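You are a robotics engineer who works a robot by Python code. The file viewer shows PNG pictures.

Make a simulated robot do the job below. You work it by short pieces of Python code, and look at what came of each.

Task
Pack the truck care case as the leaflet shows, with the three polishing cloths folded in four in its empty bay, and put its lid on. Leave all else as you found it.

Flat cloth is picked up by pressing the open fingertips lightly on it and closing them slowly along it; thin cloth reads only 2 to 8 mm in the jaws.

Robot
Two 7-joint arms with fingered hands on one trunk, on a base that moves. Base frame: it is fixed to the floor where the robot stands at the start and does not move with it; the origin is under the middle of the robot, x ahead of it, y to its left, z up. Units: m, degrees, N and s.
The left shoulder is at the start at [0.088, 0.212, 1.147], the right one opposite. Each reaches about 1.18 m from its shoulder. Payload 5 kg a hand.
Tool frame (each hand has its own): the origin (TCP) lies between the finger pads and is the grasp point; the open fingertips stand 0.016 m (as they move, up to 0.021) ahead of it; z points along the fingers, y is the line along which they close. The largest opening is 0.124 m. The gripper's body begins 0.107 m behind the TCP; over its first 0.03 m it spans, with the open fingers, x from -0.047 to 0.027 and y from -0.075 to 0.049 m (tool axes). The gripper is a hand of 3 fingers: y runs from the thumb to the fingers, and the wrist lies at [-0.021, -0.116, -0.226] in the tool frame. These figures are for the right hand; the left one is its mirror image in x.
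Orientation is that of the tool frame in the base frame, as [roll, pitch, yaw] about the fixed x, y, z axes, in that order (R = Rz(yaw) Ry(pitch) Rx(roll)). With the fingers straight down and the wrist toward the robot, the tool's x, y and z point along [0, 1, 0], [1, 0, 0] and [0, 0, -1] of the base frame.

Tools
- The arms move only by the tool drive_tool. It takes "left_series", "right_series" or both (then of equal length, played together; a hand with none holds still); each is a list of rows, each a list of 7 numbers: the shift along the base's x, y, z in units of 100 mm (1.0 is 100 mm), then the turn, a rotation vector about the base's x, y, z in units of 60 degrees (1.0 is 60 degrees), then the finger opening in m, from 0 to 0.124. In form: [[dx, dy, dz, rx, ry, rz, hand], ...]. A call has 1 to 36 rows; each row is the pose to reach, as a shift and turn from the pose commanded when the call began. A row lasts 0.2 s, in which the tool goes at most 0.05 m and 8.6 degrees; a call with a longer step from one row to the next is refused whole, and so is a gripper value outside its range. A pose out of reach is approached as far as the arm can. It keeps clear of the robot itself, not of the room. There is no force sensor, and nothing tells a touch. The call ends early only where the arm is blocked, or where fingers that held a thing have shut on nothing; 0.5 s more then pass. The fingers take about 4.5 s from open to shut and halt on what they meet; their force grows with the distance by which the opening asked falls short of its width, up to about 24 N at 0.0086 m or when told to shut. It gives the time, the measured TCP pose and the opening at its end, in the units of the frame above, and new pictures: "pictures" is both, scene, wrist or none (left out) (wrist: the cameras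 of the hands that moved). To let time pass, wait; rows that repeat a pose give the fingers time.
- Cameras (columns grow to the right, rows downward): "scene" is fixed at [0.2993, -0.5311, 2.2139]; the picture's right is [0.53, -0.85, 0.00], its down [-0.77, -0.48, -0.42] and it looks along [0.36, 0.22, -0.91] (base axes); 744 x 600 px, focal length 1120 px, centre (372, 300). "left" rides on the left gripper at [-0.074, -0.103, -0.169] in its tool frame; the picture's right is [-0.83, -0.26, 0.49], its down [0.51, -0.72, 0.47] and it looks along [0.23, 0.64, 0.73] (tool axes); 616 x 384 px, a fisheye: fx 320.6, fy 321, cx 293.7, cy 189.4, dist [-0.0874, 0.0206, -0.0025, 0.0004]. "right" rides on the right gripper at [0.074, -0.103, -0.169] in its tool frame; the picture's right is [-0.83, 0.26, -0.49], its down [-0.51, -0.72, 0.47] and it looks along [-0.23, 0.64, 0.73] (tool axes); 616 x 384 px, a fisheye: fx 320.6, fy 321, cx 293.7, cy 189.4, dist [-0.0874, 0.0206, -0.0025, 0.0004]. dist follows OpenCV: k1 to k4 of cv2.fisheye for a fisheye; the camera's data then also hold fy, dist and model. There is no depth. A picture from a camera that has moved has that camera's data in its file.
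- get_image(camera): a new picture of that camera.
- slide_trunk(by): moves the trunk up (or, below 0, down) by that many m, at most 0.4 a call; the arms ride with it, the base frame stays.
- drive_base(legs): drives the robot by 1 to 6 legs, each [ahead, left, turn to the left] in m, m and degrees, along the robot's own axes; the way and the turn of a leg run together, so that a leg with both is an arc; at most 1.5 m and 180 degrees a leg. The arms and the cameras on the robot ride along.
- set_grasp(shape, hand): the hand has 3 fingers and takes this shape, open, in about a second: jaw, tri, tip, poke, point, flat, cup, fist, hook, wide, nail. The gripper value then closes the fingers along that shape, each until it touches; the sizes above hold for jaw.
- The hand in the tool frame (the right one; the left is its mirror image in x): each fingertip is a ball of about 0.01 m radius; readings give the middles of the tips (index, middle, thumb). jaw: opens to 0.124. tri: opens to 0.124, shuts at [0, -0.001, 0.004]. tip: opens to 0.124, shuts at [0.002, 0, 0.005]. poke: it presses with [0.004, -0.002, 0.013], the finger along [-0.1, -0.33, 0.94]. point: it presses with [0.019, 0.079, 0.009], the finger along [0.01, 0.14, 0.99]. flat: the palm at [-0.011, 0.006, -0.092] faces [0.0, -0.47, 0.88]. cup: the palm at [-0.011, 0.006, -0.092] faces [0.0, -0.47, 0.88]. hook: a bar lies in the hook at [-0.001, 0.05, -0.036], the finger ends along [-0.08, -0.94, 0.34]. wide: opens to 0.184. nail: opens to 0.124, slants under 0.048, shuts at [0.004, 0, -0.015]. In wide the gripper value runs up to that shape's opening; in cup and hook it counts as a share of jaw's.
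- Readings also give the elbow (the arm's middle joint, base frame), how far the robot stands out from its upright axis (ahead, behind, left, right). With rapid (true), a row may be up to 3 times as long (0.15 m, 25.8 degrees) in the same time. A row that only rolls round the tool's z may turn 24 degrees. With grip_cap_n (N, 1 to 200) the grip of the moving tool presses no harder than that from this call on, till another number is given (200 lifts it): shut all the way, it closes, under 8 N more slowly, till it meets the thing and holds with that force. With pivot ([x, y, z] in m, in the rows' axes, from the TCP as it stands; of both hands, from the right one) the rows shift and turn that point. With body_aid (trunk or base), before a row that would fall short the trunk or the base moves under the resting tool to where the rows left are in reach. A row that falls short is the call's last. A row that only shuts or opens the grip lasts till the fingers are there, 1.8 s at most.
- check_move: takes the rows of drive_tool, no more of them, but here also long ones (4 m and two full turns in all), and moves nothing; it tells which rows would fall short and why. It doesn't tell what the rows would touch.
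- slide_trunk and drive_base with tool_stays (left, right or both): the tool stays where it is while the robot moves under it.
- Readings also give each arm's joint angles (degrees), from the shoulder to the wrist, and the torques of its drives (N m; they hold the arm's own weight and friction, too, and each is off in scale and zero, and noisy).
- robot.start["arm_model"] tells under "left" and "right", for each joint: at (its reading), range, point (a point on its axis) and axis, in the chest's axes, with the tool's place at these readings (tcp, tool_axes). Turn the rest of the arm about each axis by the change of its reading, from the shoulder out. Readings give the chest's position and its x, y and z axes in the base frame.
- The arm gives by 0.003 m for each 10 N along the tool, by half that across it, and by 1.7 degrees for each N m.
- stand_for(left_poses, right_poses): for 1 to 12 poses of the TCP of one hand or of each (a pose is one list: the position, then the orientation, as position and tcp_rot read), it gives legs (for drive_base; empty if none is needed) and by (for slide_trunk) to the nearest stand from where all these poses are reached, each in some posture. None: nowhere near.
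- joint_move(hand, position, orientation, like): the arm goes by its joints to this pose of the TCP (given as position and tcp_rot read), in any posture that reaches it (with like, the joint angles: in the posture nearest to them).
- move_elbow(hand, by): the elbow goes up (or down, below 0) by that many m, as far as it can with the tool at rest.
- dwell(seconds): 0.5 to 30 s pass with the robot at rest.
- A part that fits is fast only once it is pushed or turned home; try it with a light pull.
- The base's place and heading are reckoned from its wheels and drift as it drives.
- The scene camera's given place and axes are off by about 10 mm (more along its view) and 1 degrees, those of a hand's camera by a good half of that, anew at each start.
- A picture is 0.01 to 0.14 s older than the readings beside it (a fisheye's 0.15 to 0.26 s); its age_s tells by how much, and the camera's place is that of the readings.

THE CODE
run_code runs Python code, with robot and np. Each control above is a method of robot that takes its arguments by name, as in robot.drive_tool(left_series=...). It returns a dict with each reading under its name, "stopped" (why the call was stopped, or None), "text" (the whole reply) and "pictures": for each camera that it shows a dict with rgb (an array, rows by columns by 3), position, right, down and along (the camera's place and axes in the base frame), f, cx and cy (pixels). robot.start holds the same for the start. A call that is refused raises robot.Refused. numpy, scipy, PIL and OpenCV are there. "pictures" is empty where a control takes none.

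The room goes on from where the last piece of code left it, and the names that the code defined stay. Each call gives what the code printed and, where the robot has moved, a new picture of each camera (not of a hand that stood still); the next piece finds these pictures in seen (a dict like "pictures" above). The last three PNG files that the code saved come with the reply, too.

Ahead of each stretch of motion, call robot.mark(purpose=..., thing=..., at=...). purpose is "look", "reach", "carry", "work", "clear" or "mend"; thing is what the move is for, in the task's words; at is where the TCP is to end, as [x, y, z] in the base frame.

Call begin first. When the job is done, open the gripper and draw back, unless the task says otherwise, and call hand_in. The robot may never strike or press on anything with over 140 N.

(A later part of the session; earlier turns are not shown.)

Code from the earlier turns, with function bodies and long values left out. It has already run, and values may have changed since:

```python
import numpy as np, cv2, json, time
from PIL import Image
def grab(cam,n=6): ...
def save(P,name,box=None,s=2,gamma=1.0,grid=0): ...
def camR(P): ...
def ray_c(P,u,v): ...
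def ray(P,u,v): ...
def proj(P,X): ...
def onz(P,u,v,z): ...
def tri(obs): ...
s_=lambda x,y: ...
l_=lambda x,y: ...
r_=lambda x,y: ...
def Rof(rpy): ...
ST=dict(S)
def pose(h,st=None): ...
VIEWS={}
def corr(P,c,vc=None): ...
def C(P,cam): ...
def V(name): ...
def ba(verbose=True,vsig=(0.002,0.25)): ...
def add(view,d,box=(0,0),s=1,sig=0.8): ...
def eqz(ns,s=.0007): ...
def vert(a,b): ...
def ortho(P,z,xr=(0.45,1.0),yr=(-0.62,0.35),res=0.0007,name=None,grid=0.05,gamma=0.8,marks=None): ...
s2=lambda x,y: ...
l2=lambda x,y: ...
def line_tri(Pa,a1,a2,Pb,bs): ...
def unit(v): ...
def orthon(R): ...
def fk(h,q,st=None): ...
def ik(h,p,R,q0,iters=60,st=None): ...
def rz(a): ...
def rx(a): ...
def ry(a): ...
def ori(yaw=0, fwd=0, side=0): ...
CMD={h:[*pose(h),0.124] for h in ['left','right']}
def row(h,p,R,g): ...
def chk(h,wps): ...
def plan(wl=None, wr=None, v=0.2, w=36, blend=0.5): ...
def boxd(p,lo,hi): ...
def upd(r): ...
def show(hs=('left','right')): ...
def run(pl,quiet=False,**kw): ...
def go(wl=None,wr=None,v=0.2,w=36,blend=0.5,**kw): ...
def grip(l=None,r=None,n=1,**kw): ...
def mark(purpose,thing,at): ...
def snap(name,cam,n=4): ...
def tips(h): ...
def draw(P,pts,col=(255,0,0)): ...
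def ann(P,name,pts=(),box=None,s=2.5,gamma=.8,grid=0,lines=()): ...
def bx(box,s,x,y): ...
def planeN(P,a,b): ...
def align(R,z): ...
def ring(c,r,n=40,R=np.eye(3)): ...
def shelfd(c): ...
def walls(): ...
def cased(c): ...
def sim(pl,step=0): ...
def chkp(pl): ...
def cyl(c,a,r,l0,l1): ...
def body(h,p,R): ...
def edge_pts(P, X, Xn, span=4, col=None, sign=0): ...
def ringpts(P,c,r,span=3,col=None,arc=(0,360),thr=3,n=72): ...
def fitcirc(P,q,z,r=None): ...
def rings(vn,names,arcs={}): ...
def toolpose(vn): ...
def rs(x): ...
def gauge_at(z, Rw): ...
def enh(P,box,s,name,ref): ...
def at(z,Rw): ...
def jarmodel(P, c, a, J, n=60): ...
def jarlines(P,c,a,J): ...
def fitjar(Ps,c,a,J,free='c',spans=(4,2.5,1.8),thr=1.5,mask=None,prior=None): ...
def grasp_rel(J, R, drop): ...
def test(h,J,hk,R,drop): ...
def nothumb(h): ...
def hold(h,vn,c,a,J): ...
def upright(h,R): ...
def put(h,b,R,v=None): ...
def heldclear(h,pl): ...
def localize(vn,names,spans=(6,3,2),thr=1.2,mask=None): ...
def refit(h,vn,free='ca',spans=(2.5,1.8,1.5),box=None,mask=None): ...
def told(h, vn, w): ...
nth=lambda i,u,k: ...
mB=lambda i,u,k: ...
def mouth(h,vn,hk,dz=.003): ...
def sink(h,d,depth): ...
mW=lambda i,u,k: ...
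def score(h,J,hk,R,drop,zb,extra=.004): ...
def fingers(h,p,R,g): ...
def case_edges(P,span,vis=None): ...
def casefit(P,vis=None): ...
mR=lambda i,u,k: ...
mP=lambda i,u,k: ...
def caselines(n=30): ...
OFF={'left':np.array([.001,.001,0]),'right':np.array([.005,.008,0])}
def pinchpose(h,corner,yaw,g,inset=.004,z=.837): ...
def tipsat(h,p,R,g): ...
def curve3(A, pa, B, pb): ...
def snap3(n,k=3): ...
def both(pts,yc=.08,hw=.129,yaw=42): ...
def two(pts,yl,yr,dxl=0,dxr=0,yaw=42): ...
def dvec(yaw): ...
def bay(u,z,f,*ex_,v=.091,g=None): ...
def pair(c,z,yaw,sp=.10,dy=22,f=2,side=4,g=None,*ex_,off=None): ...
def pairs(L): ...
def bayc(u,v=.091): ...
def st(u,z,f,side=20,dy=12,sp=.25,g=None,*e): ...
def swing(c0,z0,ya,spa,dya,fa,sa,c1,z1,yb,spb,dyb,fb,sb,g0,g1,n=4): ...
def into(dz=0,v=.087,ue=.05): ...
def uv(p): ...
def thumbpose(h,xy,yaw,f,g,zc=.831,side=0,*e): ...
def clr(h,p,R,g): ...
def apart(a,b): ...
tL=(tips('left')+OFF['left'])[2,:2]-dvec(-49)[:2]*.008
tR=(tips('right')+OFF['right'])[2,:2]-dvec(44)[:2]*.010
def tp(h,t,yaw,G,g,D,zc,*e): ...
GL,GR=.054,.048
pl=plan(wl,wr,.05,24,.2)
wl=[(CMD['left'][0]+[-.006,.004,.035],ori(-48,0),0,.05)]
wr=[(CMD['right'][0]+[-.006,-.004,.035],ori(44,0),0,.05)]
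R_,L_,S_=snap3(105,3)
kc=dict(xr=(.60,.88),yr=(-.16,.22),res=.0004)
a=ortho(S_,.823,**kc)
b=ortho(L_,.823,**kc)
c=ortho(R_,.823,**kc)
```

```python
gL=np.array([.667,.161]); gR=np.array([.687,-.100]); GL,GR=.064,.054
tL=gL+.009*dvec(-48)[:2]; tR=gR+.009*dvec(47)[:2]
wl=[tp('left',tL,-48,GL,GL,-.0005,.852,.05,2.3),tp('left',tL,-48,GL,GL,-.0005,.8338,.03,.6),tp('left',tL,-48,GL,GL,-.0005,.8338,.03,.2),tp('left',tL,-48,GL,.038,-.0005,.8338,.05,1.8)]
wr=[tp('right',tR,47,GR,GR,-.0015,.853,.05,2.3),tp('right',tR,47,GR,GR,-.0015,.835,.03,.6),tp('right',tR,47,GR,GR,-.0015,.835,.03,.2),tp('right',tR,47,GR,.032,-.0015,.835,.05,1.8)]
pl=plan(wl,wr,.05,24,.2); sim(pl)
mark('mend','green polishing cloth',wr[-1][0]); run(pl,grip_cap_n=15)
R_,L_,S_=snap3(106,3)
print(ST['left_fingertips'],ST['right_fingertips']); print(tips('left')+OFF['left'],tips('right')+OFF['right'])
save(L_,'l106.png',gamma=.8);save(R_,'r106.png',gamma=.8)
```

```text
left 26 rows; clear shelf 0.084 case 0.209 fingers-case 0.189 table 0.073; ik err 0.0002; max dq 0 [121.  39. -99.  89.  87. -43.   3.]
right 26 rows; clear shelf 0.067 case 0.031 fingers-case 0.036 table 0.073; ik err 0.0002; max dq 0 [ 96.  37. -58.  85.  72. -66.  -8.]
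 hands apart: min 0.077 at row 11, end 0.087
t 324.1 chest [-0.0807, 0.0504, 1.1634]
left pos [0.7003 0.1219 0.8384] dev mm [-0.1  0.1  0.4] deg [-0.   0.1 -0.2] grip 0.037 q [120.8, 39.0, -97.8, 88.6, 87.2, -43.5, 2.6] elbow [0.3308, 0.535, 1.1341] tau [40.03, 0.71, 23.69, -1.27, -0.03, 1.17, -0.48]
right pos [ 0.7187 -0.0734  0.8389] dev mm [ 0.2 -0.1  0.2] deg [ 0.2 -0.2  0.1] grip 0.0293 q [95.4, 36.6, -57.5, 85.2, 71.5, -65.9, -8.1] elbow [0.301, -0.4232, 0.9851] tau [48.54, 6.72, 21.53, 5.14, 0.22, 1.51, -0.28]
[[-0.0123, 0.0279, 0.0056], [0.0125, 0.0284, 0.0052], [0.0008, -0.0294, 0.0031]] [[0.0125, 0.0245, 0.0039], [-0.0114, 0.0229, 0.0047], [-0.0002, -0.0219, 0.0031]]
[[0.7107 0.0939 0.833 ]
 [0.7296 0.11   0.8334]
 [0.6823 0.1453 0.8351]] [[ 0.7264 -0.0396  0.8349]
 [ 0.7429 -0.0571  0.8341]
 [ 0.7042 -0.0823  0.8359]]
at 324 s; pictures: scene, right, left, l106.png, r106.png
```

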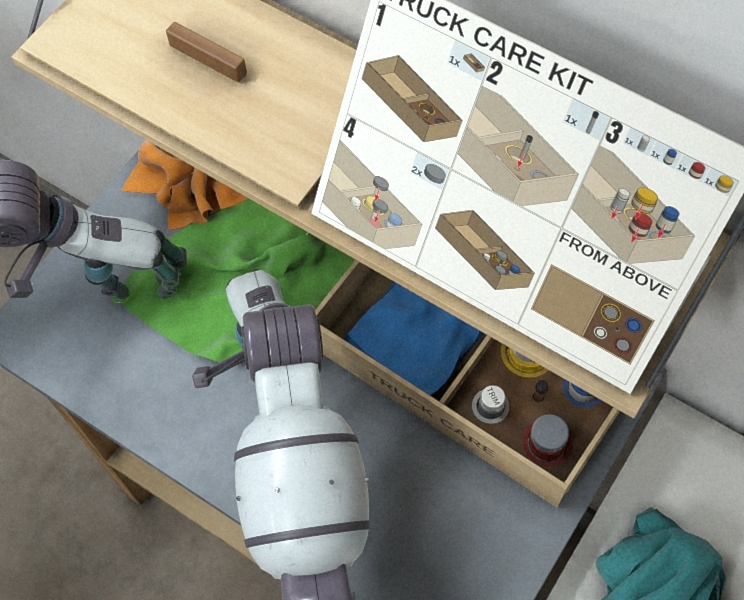

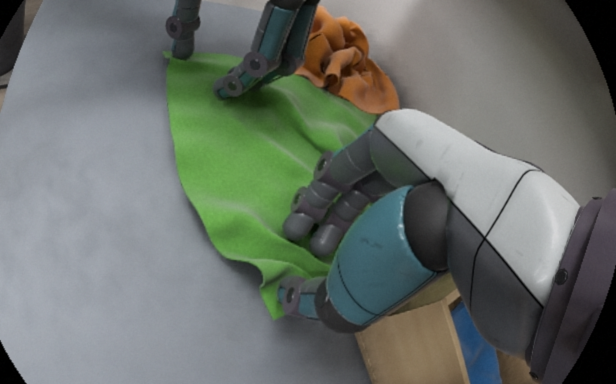

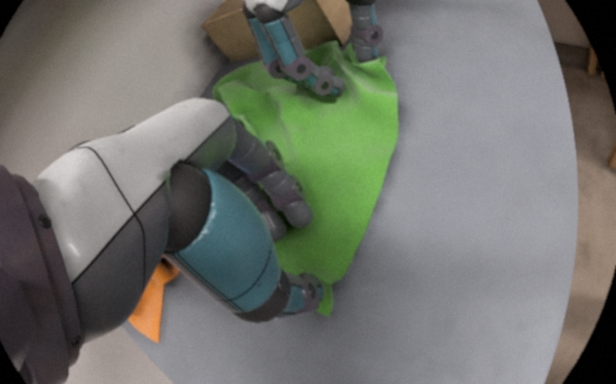

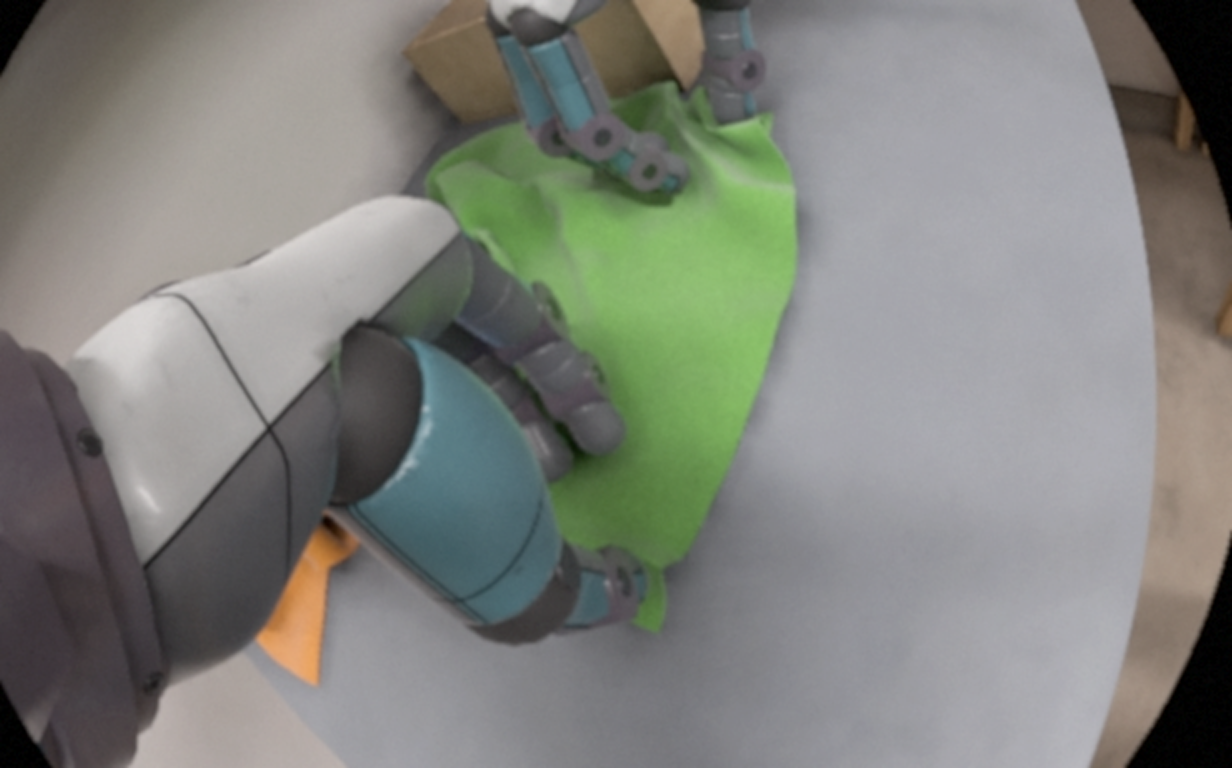

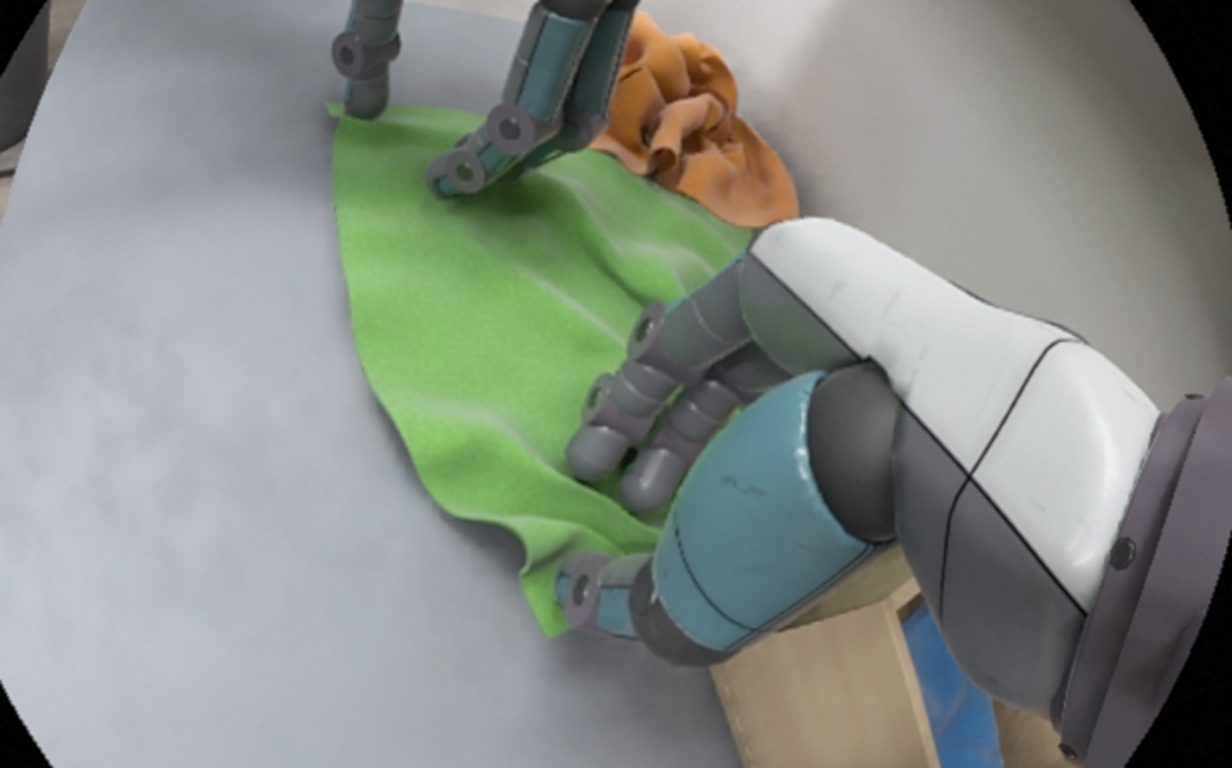

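```python
wr=[tp('right',tR,47,GR,.010,-.0012,.8345,.05,1.3),thumbpose('right',tR+dvec(47)[:2]*GR/2,47,0,0,.8345,0,.05,.9)]
wl=[tp('left',tL,-48,GL,.060,-.0005,.8338,.05,1.3),thumbpose('left',tL+dvec(-48)[:2]*.002,-48,4,.060,.840,0,.05,.9)]
pl=plan(wl,wr,.05,24,.2)
run(pl,grip_cap_n=15)
R_,L_,S_=snap3(107,3)
print(ST['left_fingertips'],ST['right_fingertips']); print(tips('left')+OFF['left'],tips('right')+OFF['right'])
save(L_,'l107.png',gamma=.8);save(R_,'r107.png',gamma=.8)
```

```text
t 328.2 chest [-0.0806, 0.0505, 1.1631]
left pos [0.6999 0.1223 0.8466] dev mm [-0.3  0.3 -0.2] deg [-0.1  0.2 -0.1] grip 0.0591 q [120.7, 40.7, -97.6, 90.6, 86.5, -40.2, 3.1] elbow [0.323, 0.546, 1.134] tau [39.07, 0.61, 26.08, -0.74, -0.37, 0.96, -0.32]
right pos [ 0.7188 -0.0734  0.8387] dev mm [ 0.3 -0.1  0.2] deg [-0.2  0.2  0.1] grip 0.0056 q [95.4, 36.6, -57.5, 85.2, 71.5, -66.0, -8.1] elbow [0.3011, -0.4228, 0.9841] tau [49.0, 7.07, 21.81, 5.22, 0.26, 1.37, -0.22]
[[-0.0122, 0.0395, 0.0059], [0.0117, 0.0401, 0.0047], [0.0001, -0.0404, 0.004]] [[0.0119, 0.0114, 0.0035], [-0.0118, 0.0101, 0.0031], [0.0005, -0.0057, 0.0012]]
[[0.7184 0.0855 0.8434]
 [0.7365 0.1011 0.8446]
 [0.6742 0.1531 0.8399]] [[ 0.7181 -0.0497  0.8351]
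 [ 0.7345 -0.0667  0.8355]
 [ 0.7148 -0.0699  0.8375]]
at 328 s; pictures: scene, right, left, l107.png, r107.png
```

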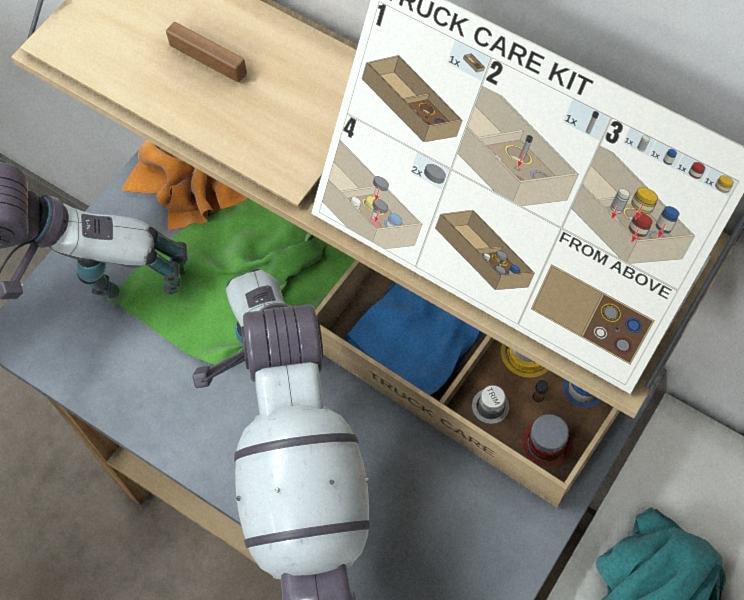

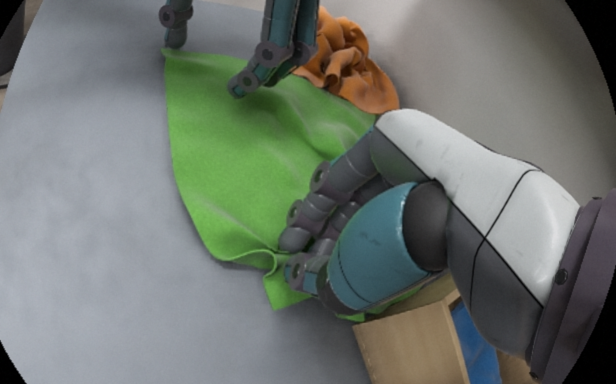

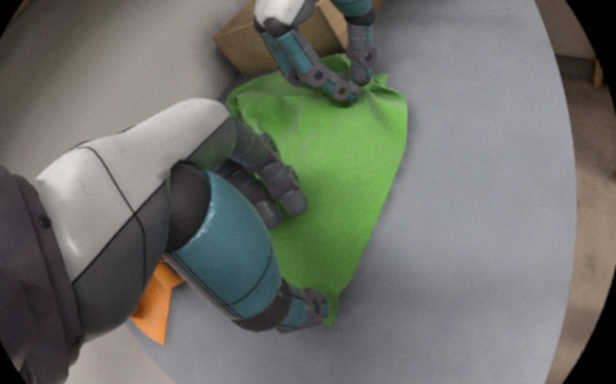

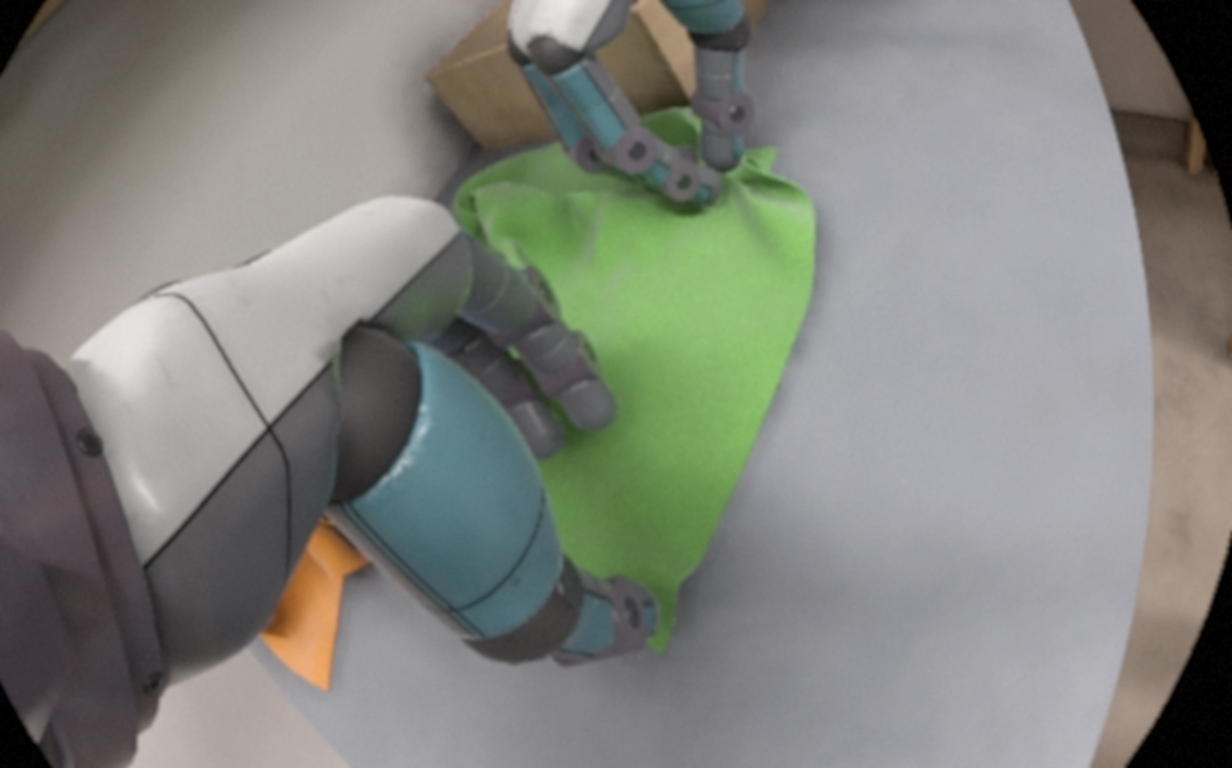

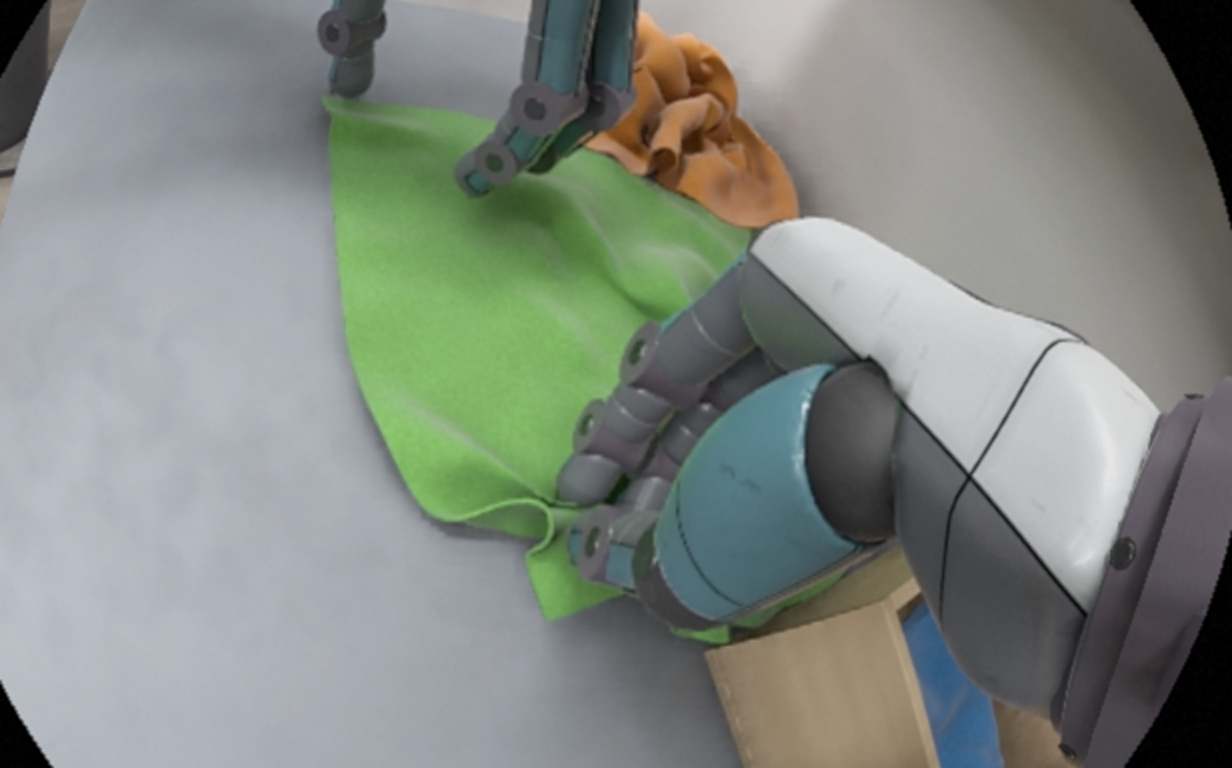

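```python
def fingerpose(h,xy,yaw,f,g,zc,side=0,*e):
    R=ori(yaw,f,side); p=np.r_[xy[0],xy[1],zc]-R@np.array([0,g/2+.0095,.005])-OFF[h]
    return (p,R,g)+e
# table front edge from several views
for nm,pts in (('r92',[(50,273),(150,296),(215,305)]),('l92',[(506,100),(503,200),(480,300)])):
    print(nm,[onz(V(nm),u,v,.8205).round(4) for u,v in pts])
print([onz(V('s92'),u/3-.33,150+v/3-.33,.8205).round(4) for u,v in ((30,668),(200,785),(500,975),(650,1075))])
yL,yR=.145,-.077
wl=[fingerpose('left',(.715,.119),-46,-6,.06,.842),fingerpose('left',(.715,.119),-46,-7,.06,.830,0,.03),fingerpose('left',(.62,.13),-45,-7,.064,.830,0,.09),fingerpose('left',(.525,yL),-45,-6,.066,.830,0,.09),fingerpose('left',(.522,yL),-45,28,.066,.831),fingerpose('left',(.520,yL),-45,62,.066,.832)]
wr=[fingerpose('right',(.732,-.058),46,-6,.05,.843),fingerpose('right',(.732,-.058),46,-7,.05,.8315,0,.03),fingerpose('right',(.62,-.07),45,-7,.064,.8315,0,.09),fingerpose('right',(.520,yR),45,-6,.066,.8315,0,.09),fingerpose('right',(.517,yR),45,28,.066,.8325),fingerpose('right',(.515,yR),45,62,.066,.8335)]
pl=plan(wl,wr,.1,36,.3); sim(pl,3); chkp(pl)
```

```text
r92 [array([0.5144, 0.2088, 0.8205]), array([0.5091, 0.112 , 0.8205]), array([0.5059, 0.056 , 0.8205])]
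l92 [array([ 0.5068, -0.1064,  0.8205]), array([0.5089, 0.0669, 0.8205]), array([0.5138, 0.1741, 0.8205])]
[array([0.5081, 0.2044, 0.8205]), array([0.504 , 0.1032, 0.8205]), array([ 0.5029, -0.0627,  0.8205]), array([ 0.5006, -0.1437,  0.8205])]
left 0 [0.697 0.128 0.848] [122.  40. -98.  91.  86. -42.   4.] elbow [0.32 0.54 1.14] wrist [0.63  0.232 1.07 ] shelf 0.104 case 0.218 fing 0.197
left 3 [0.685 0.146 0.841] [ 124.   39. -100.   89.   88.  -50.    5.] elbow [0.33 0.53 1.15] wrist [0.639 0.224 1.079] shelf 0.091 case 0.227 fing 0.213
left 6 [0.646 0.151 0.84 ] [ 125.   42. -101.   96.   85.  -50.   11.] elbow [0.31 0.56 1.16] wrist [0.6   0.228 1.078] shelf 0.126 case 0.240 fing 0.225
left 9 [0.603 0.156 0.84 ] [ 125.   46. -102.  104.   81.  -50.   16.] elbow [0.29 0.58 1.16] wrist [0.556 0.233 1.078] shelf 0.166 case 0.260 fing 0.245
left 12 [0.555 0.164 0.84 ] [ 126.   50. -103.  112.   77.  -50.   22.] elbow [0.27 0.61 1.16] wrist [0.507 0.242 1.077] shelf 0.212 case 0.289 fing 0.275
left 15 [0.505 0.172 0.839] [ 126.   55. -104.  120.   72.  -51.   26.] elbow [0.24 0.63 1.16] wrist [0.455 0.252 1.076] shelf 0.262 case 0.325 fing 0.312
left 18 [0.494 0.173 0.827] [ 118.   63. -102.  126.   52.  -35.   35.] elbow [0.18 0.67 1.12] wrist [0.398 0.299 1.027] shelf 0.331 case 0.357 fing 0.329
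left 21 [0.494 0.171 0.813] [ 91.  69. -84. 127.  10. -17.  60.] elbow [0.11 0.7  1.05] wrist [0.355 0.34  0.943] shelf 0.359 case 0.387 fing 0.339
left 24 [0.499 0.164 0.802] [ 40.  55. -33. 121. -28.   1.  77.] elbow [0.   0.64 0.87] wrist [0.338 0.356 0.844] shelf 0.375 case 0.406 fing 0.340
left 26 [0.502 0.161 0.797] [ 30.  43. -21. 117. -31.  13.  71.] elbow [-0.05  0.58  0.79] wrist [0.338 0.356 0.801] shelf 0.382 case 0.412 fing 0.342
left 27 rows; clear shelf 0.088 case 0.218 fingers-case 0.197 table 0.024; ik err 0.0002; max dq 19 [ 30.  43. -21. 117. -31.  13.  71.]
right 0 [ 0.716 -0.077  0.842] [ 96.  37. -58.  85.  71. -67.  -7.] elbow [ 0.3  -0.42  0.99] wrist [ 0.656 -0.172  1.07 ] shelf 0.076 case 0.033 fing 0.038
right 3 [ 0.706 -0.09   0.842] [ 98.  37. -59.  85.  71. -72.  -6.] elbow [ 0.31 -0.42  1.  ] wrist [ 0.66  -0.168  1.08 ] shelf 0.067 case 0.032 fing 0.042
right 6 [ 0.658 -0.097  0.841] [ 95.  41. -59.  94.  71. -73.  -1.] elbow [ 0.28 -0.45  0.99] wrist [ 0.612 -0.174  1.079] shelf 0.106 case 0.052 fing 0.058
right 9 [ 0.606 -0.104  0.841] [ 93.  46. -59. 103.  70. -73.   4.] elbow [ 0.25 -0.49  0.99] wrist [ 0.559 -0.181  1.079] shelf 0.152 case 0.093 fing 0.091
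right 12 [ 0.553 -0.109  0.841] [ 90.  51. -58. 112.  69. -72.   9.] elbow [ 0.22 -0.51  0.99] wrist [ 0.506 -0.187  1.079] shelf 0.203 case 0.142 fing 0.136
right 15 [ 0.501 -0.113  0.841] [ 88.  56. -57. 120.  68. -71.  13.] elbow [ 0.19 -0.54  1.  ] wrist [ 0.451 -0.193  1.077] shelf 0.255 case 0.193 fing 0.186
right 18 [ 0.489 -0.113  0.829] [ 77.  64. -54. 126.  61. -48.  13.] elbow [ 0.11 -0.58  1.  ] wrist [ 0.394 -0.239  1.028] shelf 0.324 case 0.220 fing 0.202
right 21 [ 0.49  -0.111  0.815] [ 60.  69. -49. 127.  47. -18.  18.] elbow [ 0.05 -0.6   0.99] wrist [ 0.351 -0.28   0.944] shelf 0.356 case 0.241 fing 0.209
right 24 [ 0.495 -0.104  0.803] [ 40.  62. -34. 120.  32.   6.  20.] elbow [-0.01 -0.57  0.91] wrist [ 0.334 -0.296  0.846] shelf 0.372 case 0.255 fing 0.212
right 26 [ 0.498 -0.102  0.798] [ 36.  57. -33. 116.  30.  17.  18.] elbow [-0.02 -0.55  0.88] wrist [ 0.333 -0.296  0.802] shelf 0.379 case 0.259 fing 0.213
right 27 rows; clear shelf 0.063 case 0.032 fingers-case 0.038 table 0.029; ik err 0.0002; max dq 10 [ 36.  57. -33. 116.  30.  17.  18.]
 hands apart: min 0.092 at row 0, end 0.192
every row is in reach
left
at 328 s; pictures: scene
```

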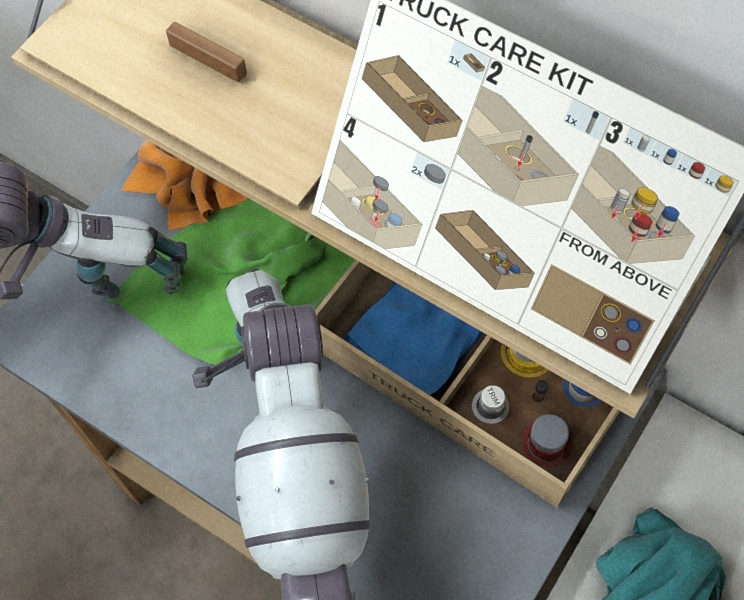

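```python
P=V('r93'); print([onz(P,u/2,v/2,0).round(2) for u,v in ((118,148),(215,185),(200,150),(183,95))])
P=V('l91'); print([onz(P,u/2,v/2,0).round(2) for u,v in ((1088,490),(1120,505),(1058,335),(1090,340))])
P=V('l92'); print([onz(P,u/2,v/2,0).round(2) for u,v in ((1160,428),(1190,448),(1110,262),(1140,268))])
save(V('r93'),'a.png',(0,0,200,200),4,gamma=.8); save(V('l93'),'b.png',gamma=.8)
```

```text
[array([-0.23,  1.03,  0.  ]), array([0.1, 1. , 0. ]), array([-0.01,  1.1 ,  0.  ]), array([-0.19,  1.31,  0.  ])]
[array([ 0.03, -0.57,  0.  ]), array([-0.06, -0.53,  0.  ]), array([ 0.01, -1.11,  0.  ]), array([-0.1 , -1.11,  0.  ])]
[array([ 0.02, -0.58,  0.  ]), array([-0.07, -0.55,  0.  ]), array([ 0.12, -1.1 ,  0.  ]), array([ 0.02, -1.1 ,  0.  ])]
at 328 s; pictures: a.png, b.png
```

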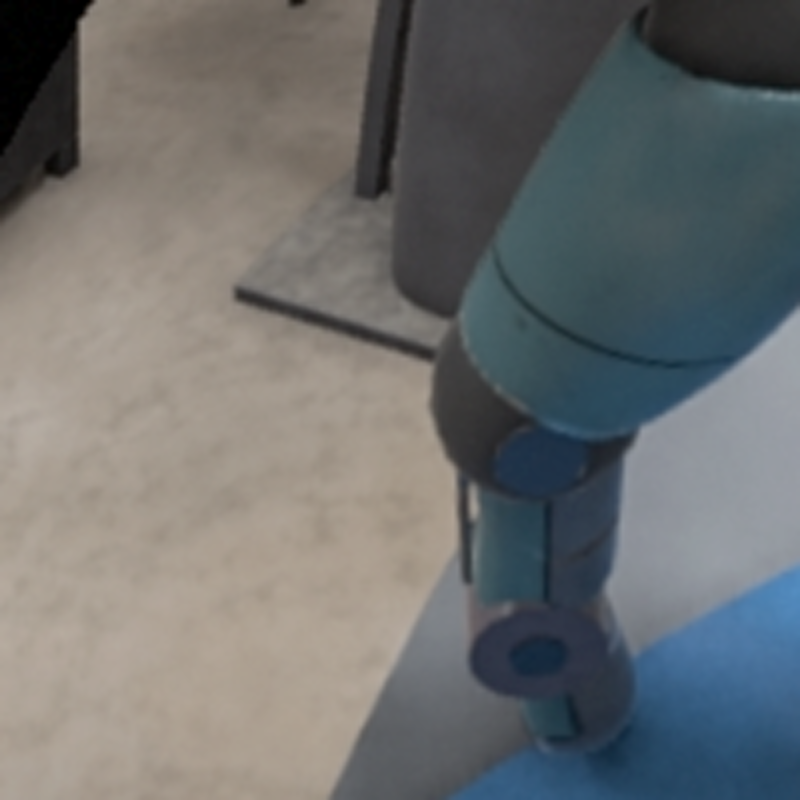

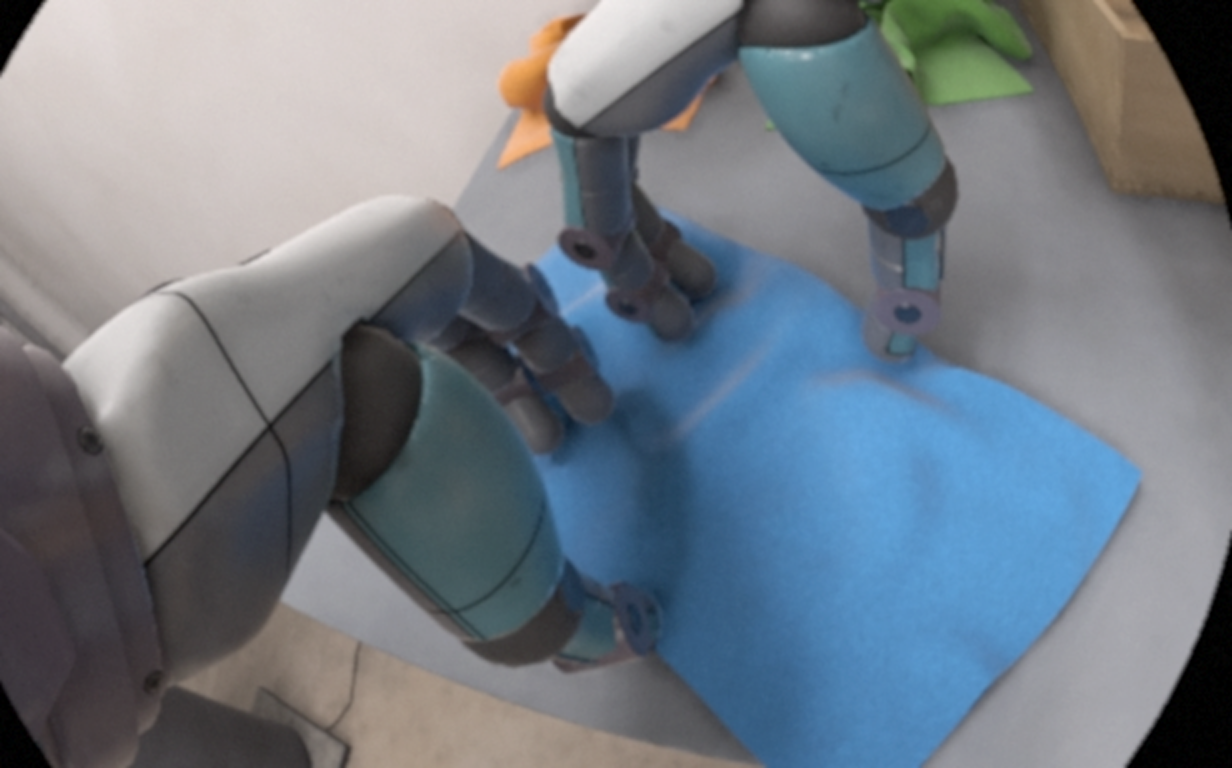

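```python
def hgt(P,u,v,xy):
    o,d=ray(P,u,v); t=(np.array(xy)-o[:2])@d[:2]/(d[:2]@d[:2]); return (o+t*d).round(3)
P=V('l91')
print(hgt(P,589,89,(.03,-.57)),hgt(P,600,80,(.03,-.57)))
for z in (.4,.5,.6,.7): print(z,[onz(P,u/2,v/2,z).round(2) for u,v in ((950,112),(1228,165),(960,80),(1120,125))])
save(V('l91'),'a.png',(380,0,616,280),4,gamma=.8); save(V('l92'),'b.png',(400,0,616,260),4,gamma=.8); save(V('s92'),'c.png',(400,350,744,600),3)
```

```text
[ 0.039 -0.575  0.706] [ 0.008 -0.555  0.751]
0.4 [array([ 0.29, -1.74,  0.4 ]), array([-0.96, -1.76,  0.4 ]), array([ 0.17, -2.23,  0.4 ]), array([-0.47, -1.92,  0.4 ])]
0.5 [array([ 0.34, -1.41,  0.5 ]), array([-0.71, -1.42,  0.5 ]), array([ 0.24, -1.81,  0.5 ]), array([-0.29, -1.56,  0.5 ])]
0.6 [array([ 0.39, -1.07,  0.6 ]), array([-0.45, -1.08,  0.6 ]), array([ 0.31, -1.4 ,  0.6 ]), array([-0.12, -1.19,  0.6 ])]
0.7 [array([ 0.44, -0.74,  0.7 ]), array([-0.2 , -0.74,  0.7 ]), array([ 0.38, -0.98,  0.7 ]), array([ 0.05, -0.83,  0.7 ])]
at 328 s; pictures: a.png, b.png, c.png
```

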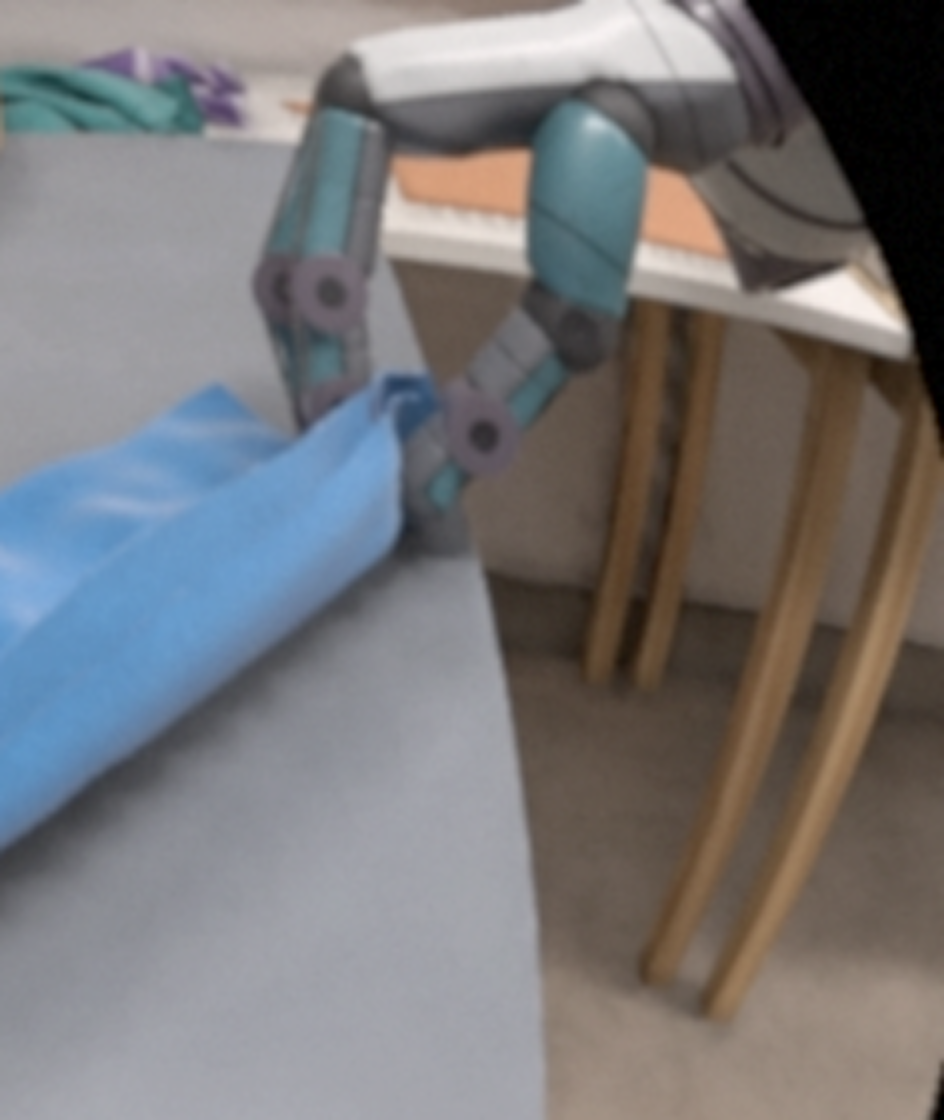

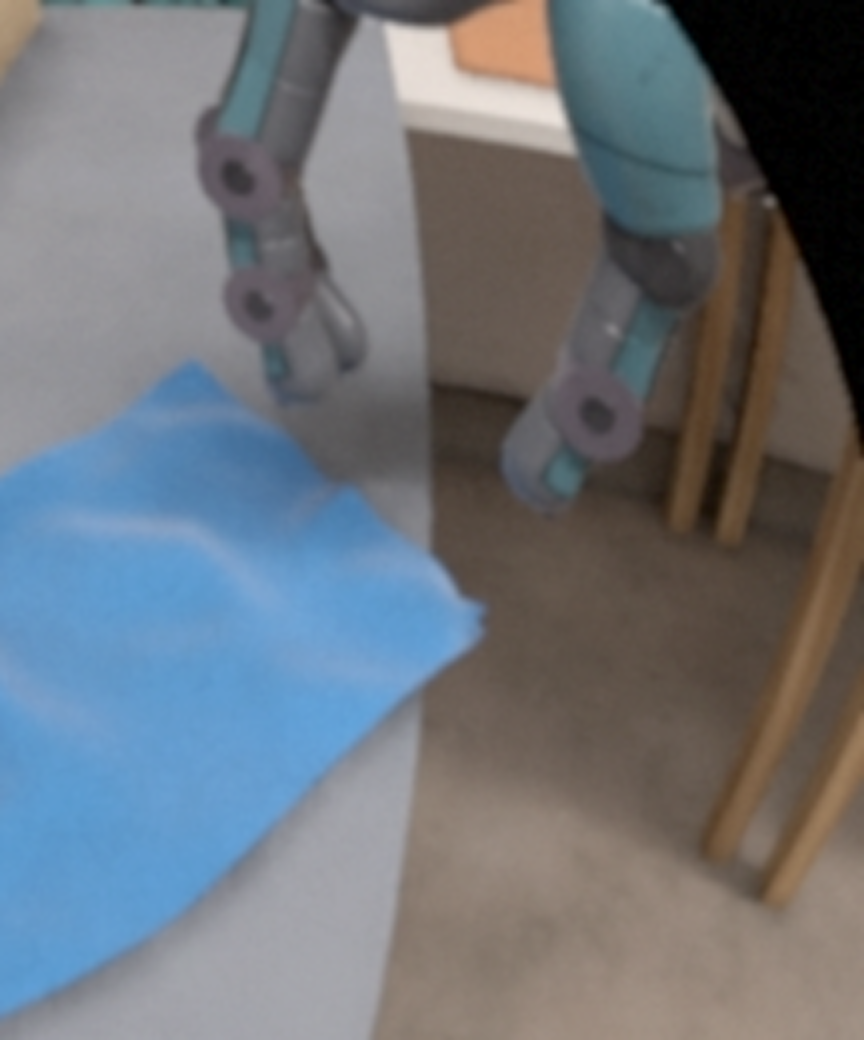

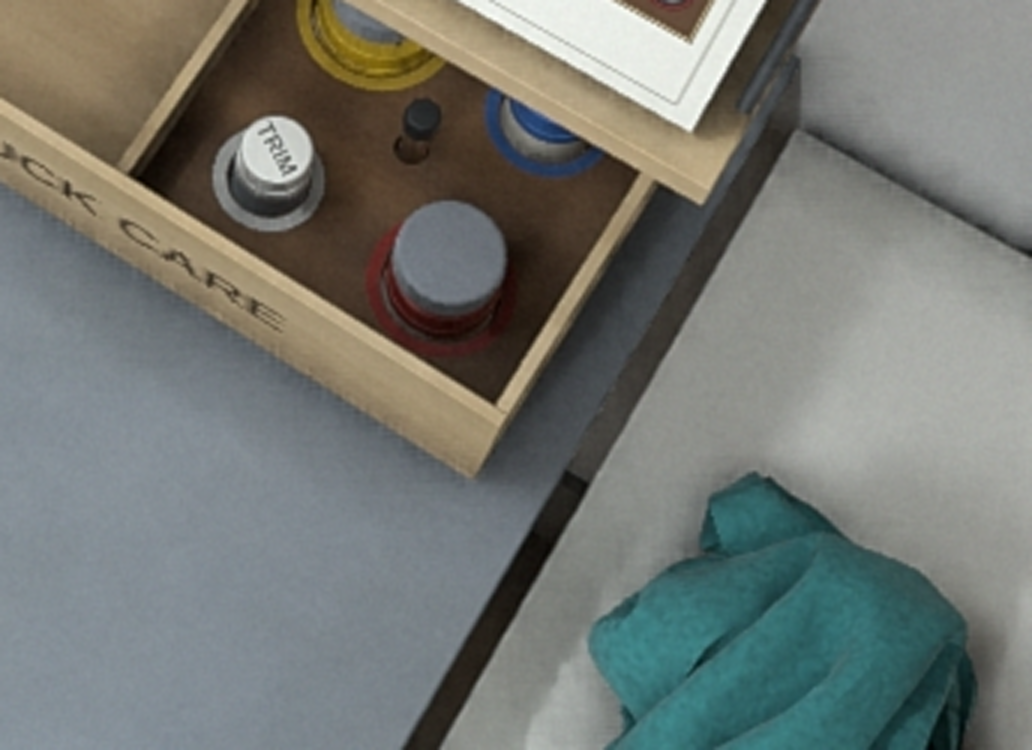

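```python
Xs=np.array([[-.05,-.62,.88],[-.15,-.62,.88],[.05,-.62,.88]])
for n in VIEWS if 'VIEWS' in globals() else []:
    P=V(n); d=(Xs-P['position']); ang=np.degrees(np.arccos((d@P['along'])/np.linalg.norm(d,axis=1))); q=proj(P,Xs)
    ok=(ang<60)&(q[:,0]>0)&(q[:,0]<P['rgb'].shape[1])&(q[:,1]>0)&(q[:,1]<P['rgb'].shape[0])
    if ok.any(): print(n,ok,ang.round(),q.round().tolist())
```

```text
at 328 s; pictures: none, as the robot has not moved
```

```python
wl=[fingerpose('left',(.715,.119),-46,-4,.06,.842),fingerpose('left',(.715,.119),-46,-7,.06,.830,0,.03)]
p=CMD['right'][0]
wr=[(p+[-.002,-.002,.012],ori(47,0),0,.03),(p+[-.008,-.008,.032],ori(47,2),0,.04)]
mark('work','green polishing cloth',wr[-1][0])
try: run(plan(wl,wr,.06,24,.2),grip_cap_n=15)
except RuntimeError as e: print(e)
R_,L_,S_=snap3(108,3)
print(ST['left_fingertips'],ST['right_fingertips']); print(tips('left')+OFF['left'],tips('right')+OFF['right'])
save(L_,'l108.png',gamma=.8);save(R_,'r108.png',gamma=.8)
```

```text
t 329.9 chest [-0.081, 0.0501, 1.1631]
left pos [0.6872 0.1463 0.8414] dev mm [0.  0.5 1.6] deg [-0.2 -0.3 -0.1] grip 0.0592 q [123.3, 38.9, -99.6, 88.6, 88.1, -50.4, 4.7] elbow [0.332, 0.5341, 1.1491] tau [39.45, 0.35, 22.28, -0.11, -0.06, 1.0, -0.36]
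right pos [ 0.7103 -0.0811  0.8708] dev mm [-0.2  0.2  0.3] deg [-0.2 -0.1  0.1] grip 0.0034 q [95.7, 38.7, -55.6, 88.6, 72.3, -66.4, -7.1] elbow [0.2931, -0.4381, 0.9911] tau [47.95, 7.39, 21.73, 4.29, 0.27, 1.42, -0.34]
[[-0.0122, 0.0395, 0.0059], [0.0123, 0.0385, 0.0052], [0.0001, -0.0404, 0.004]] [[0.0118, 0.0115, 0.0047], [-0.0118, 0.0101, 0.0031], [0.0005, -0.0057, 0.0012]]
[[0.7062 0.1111 0.831 ]
 [0.7232 0.1287 0.8318]
 [0.6601 0.1766 0.8421]] [[ 0.7098 -0.0572  0.8664]
 [ 0.7261 -0.0744  0.8681]
 [ 0.7063 -0.0776  0.8694]]
at 330 s; pictures: scene, right, left, l108.png, r108.png
```

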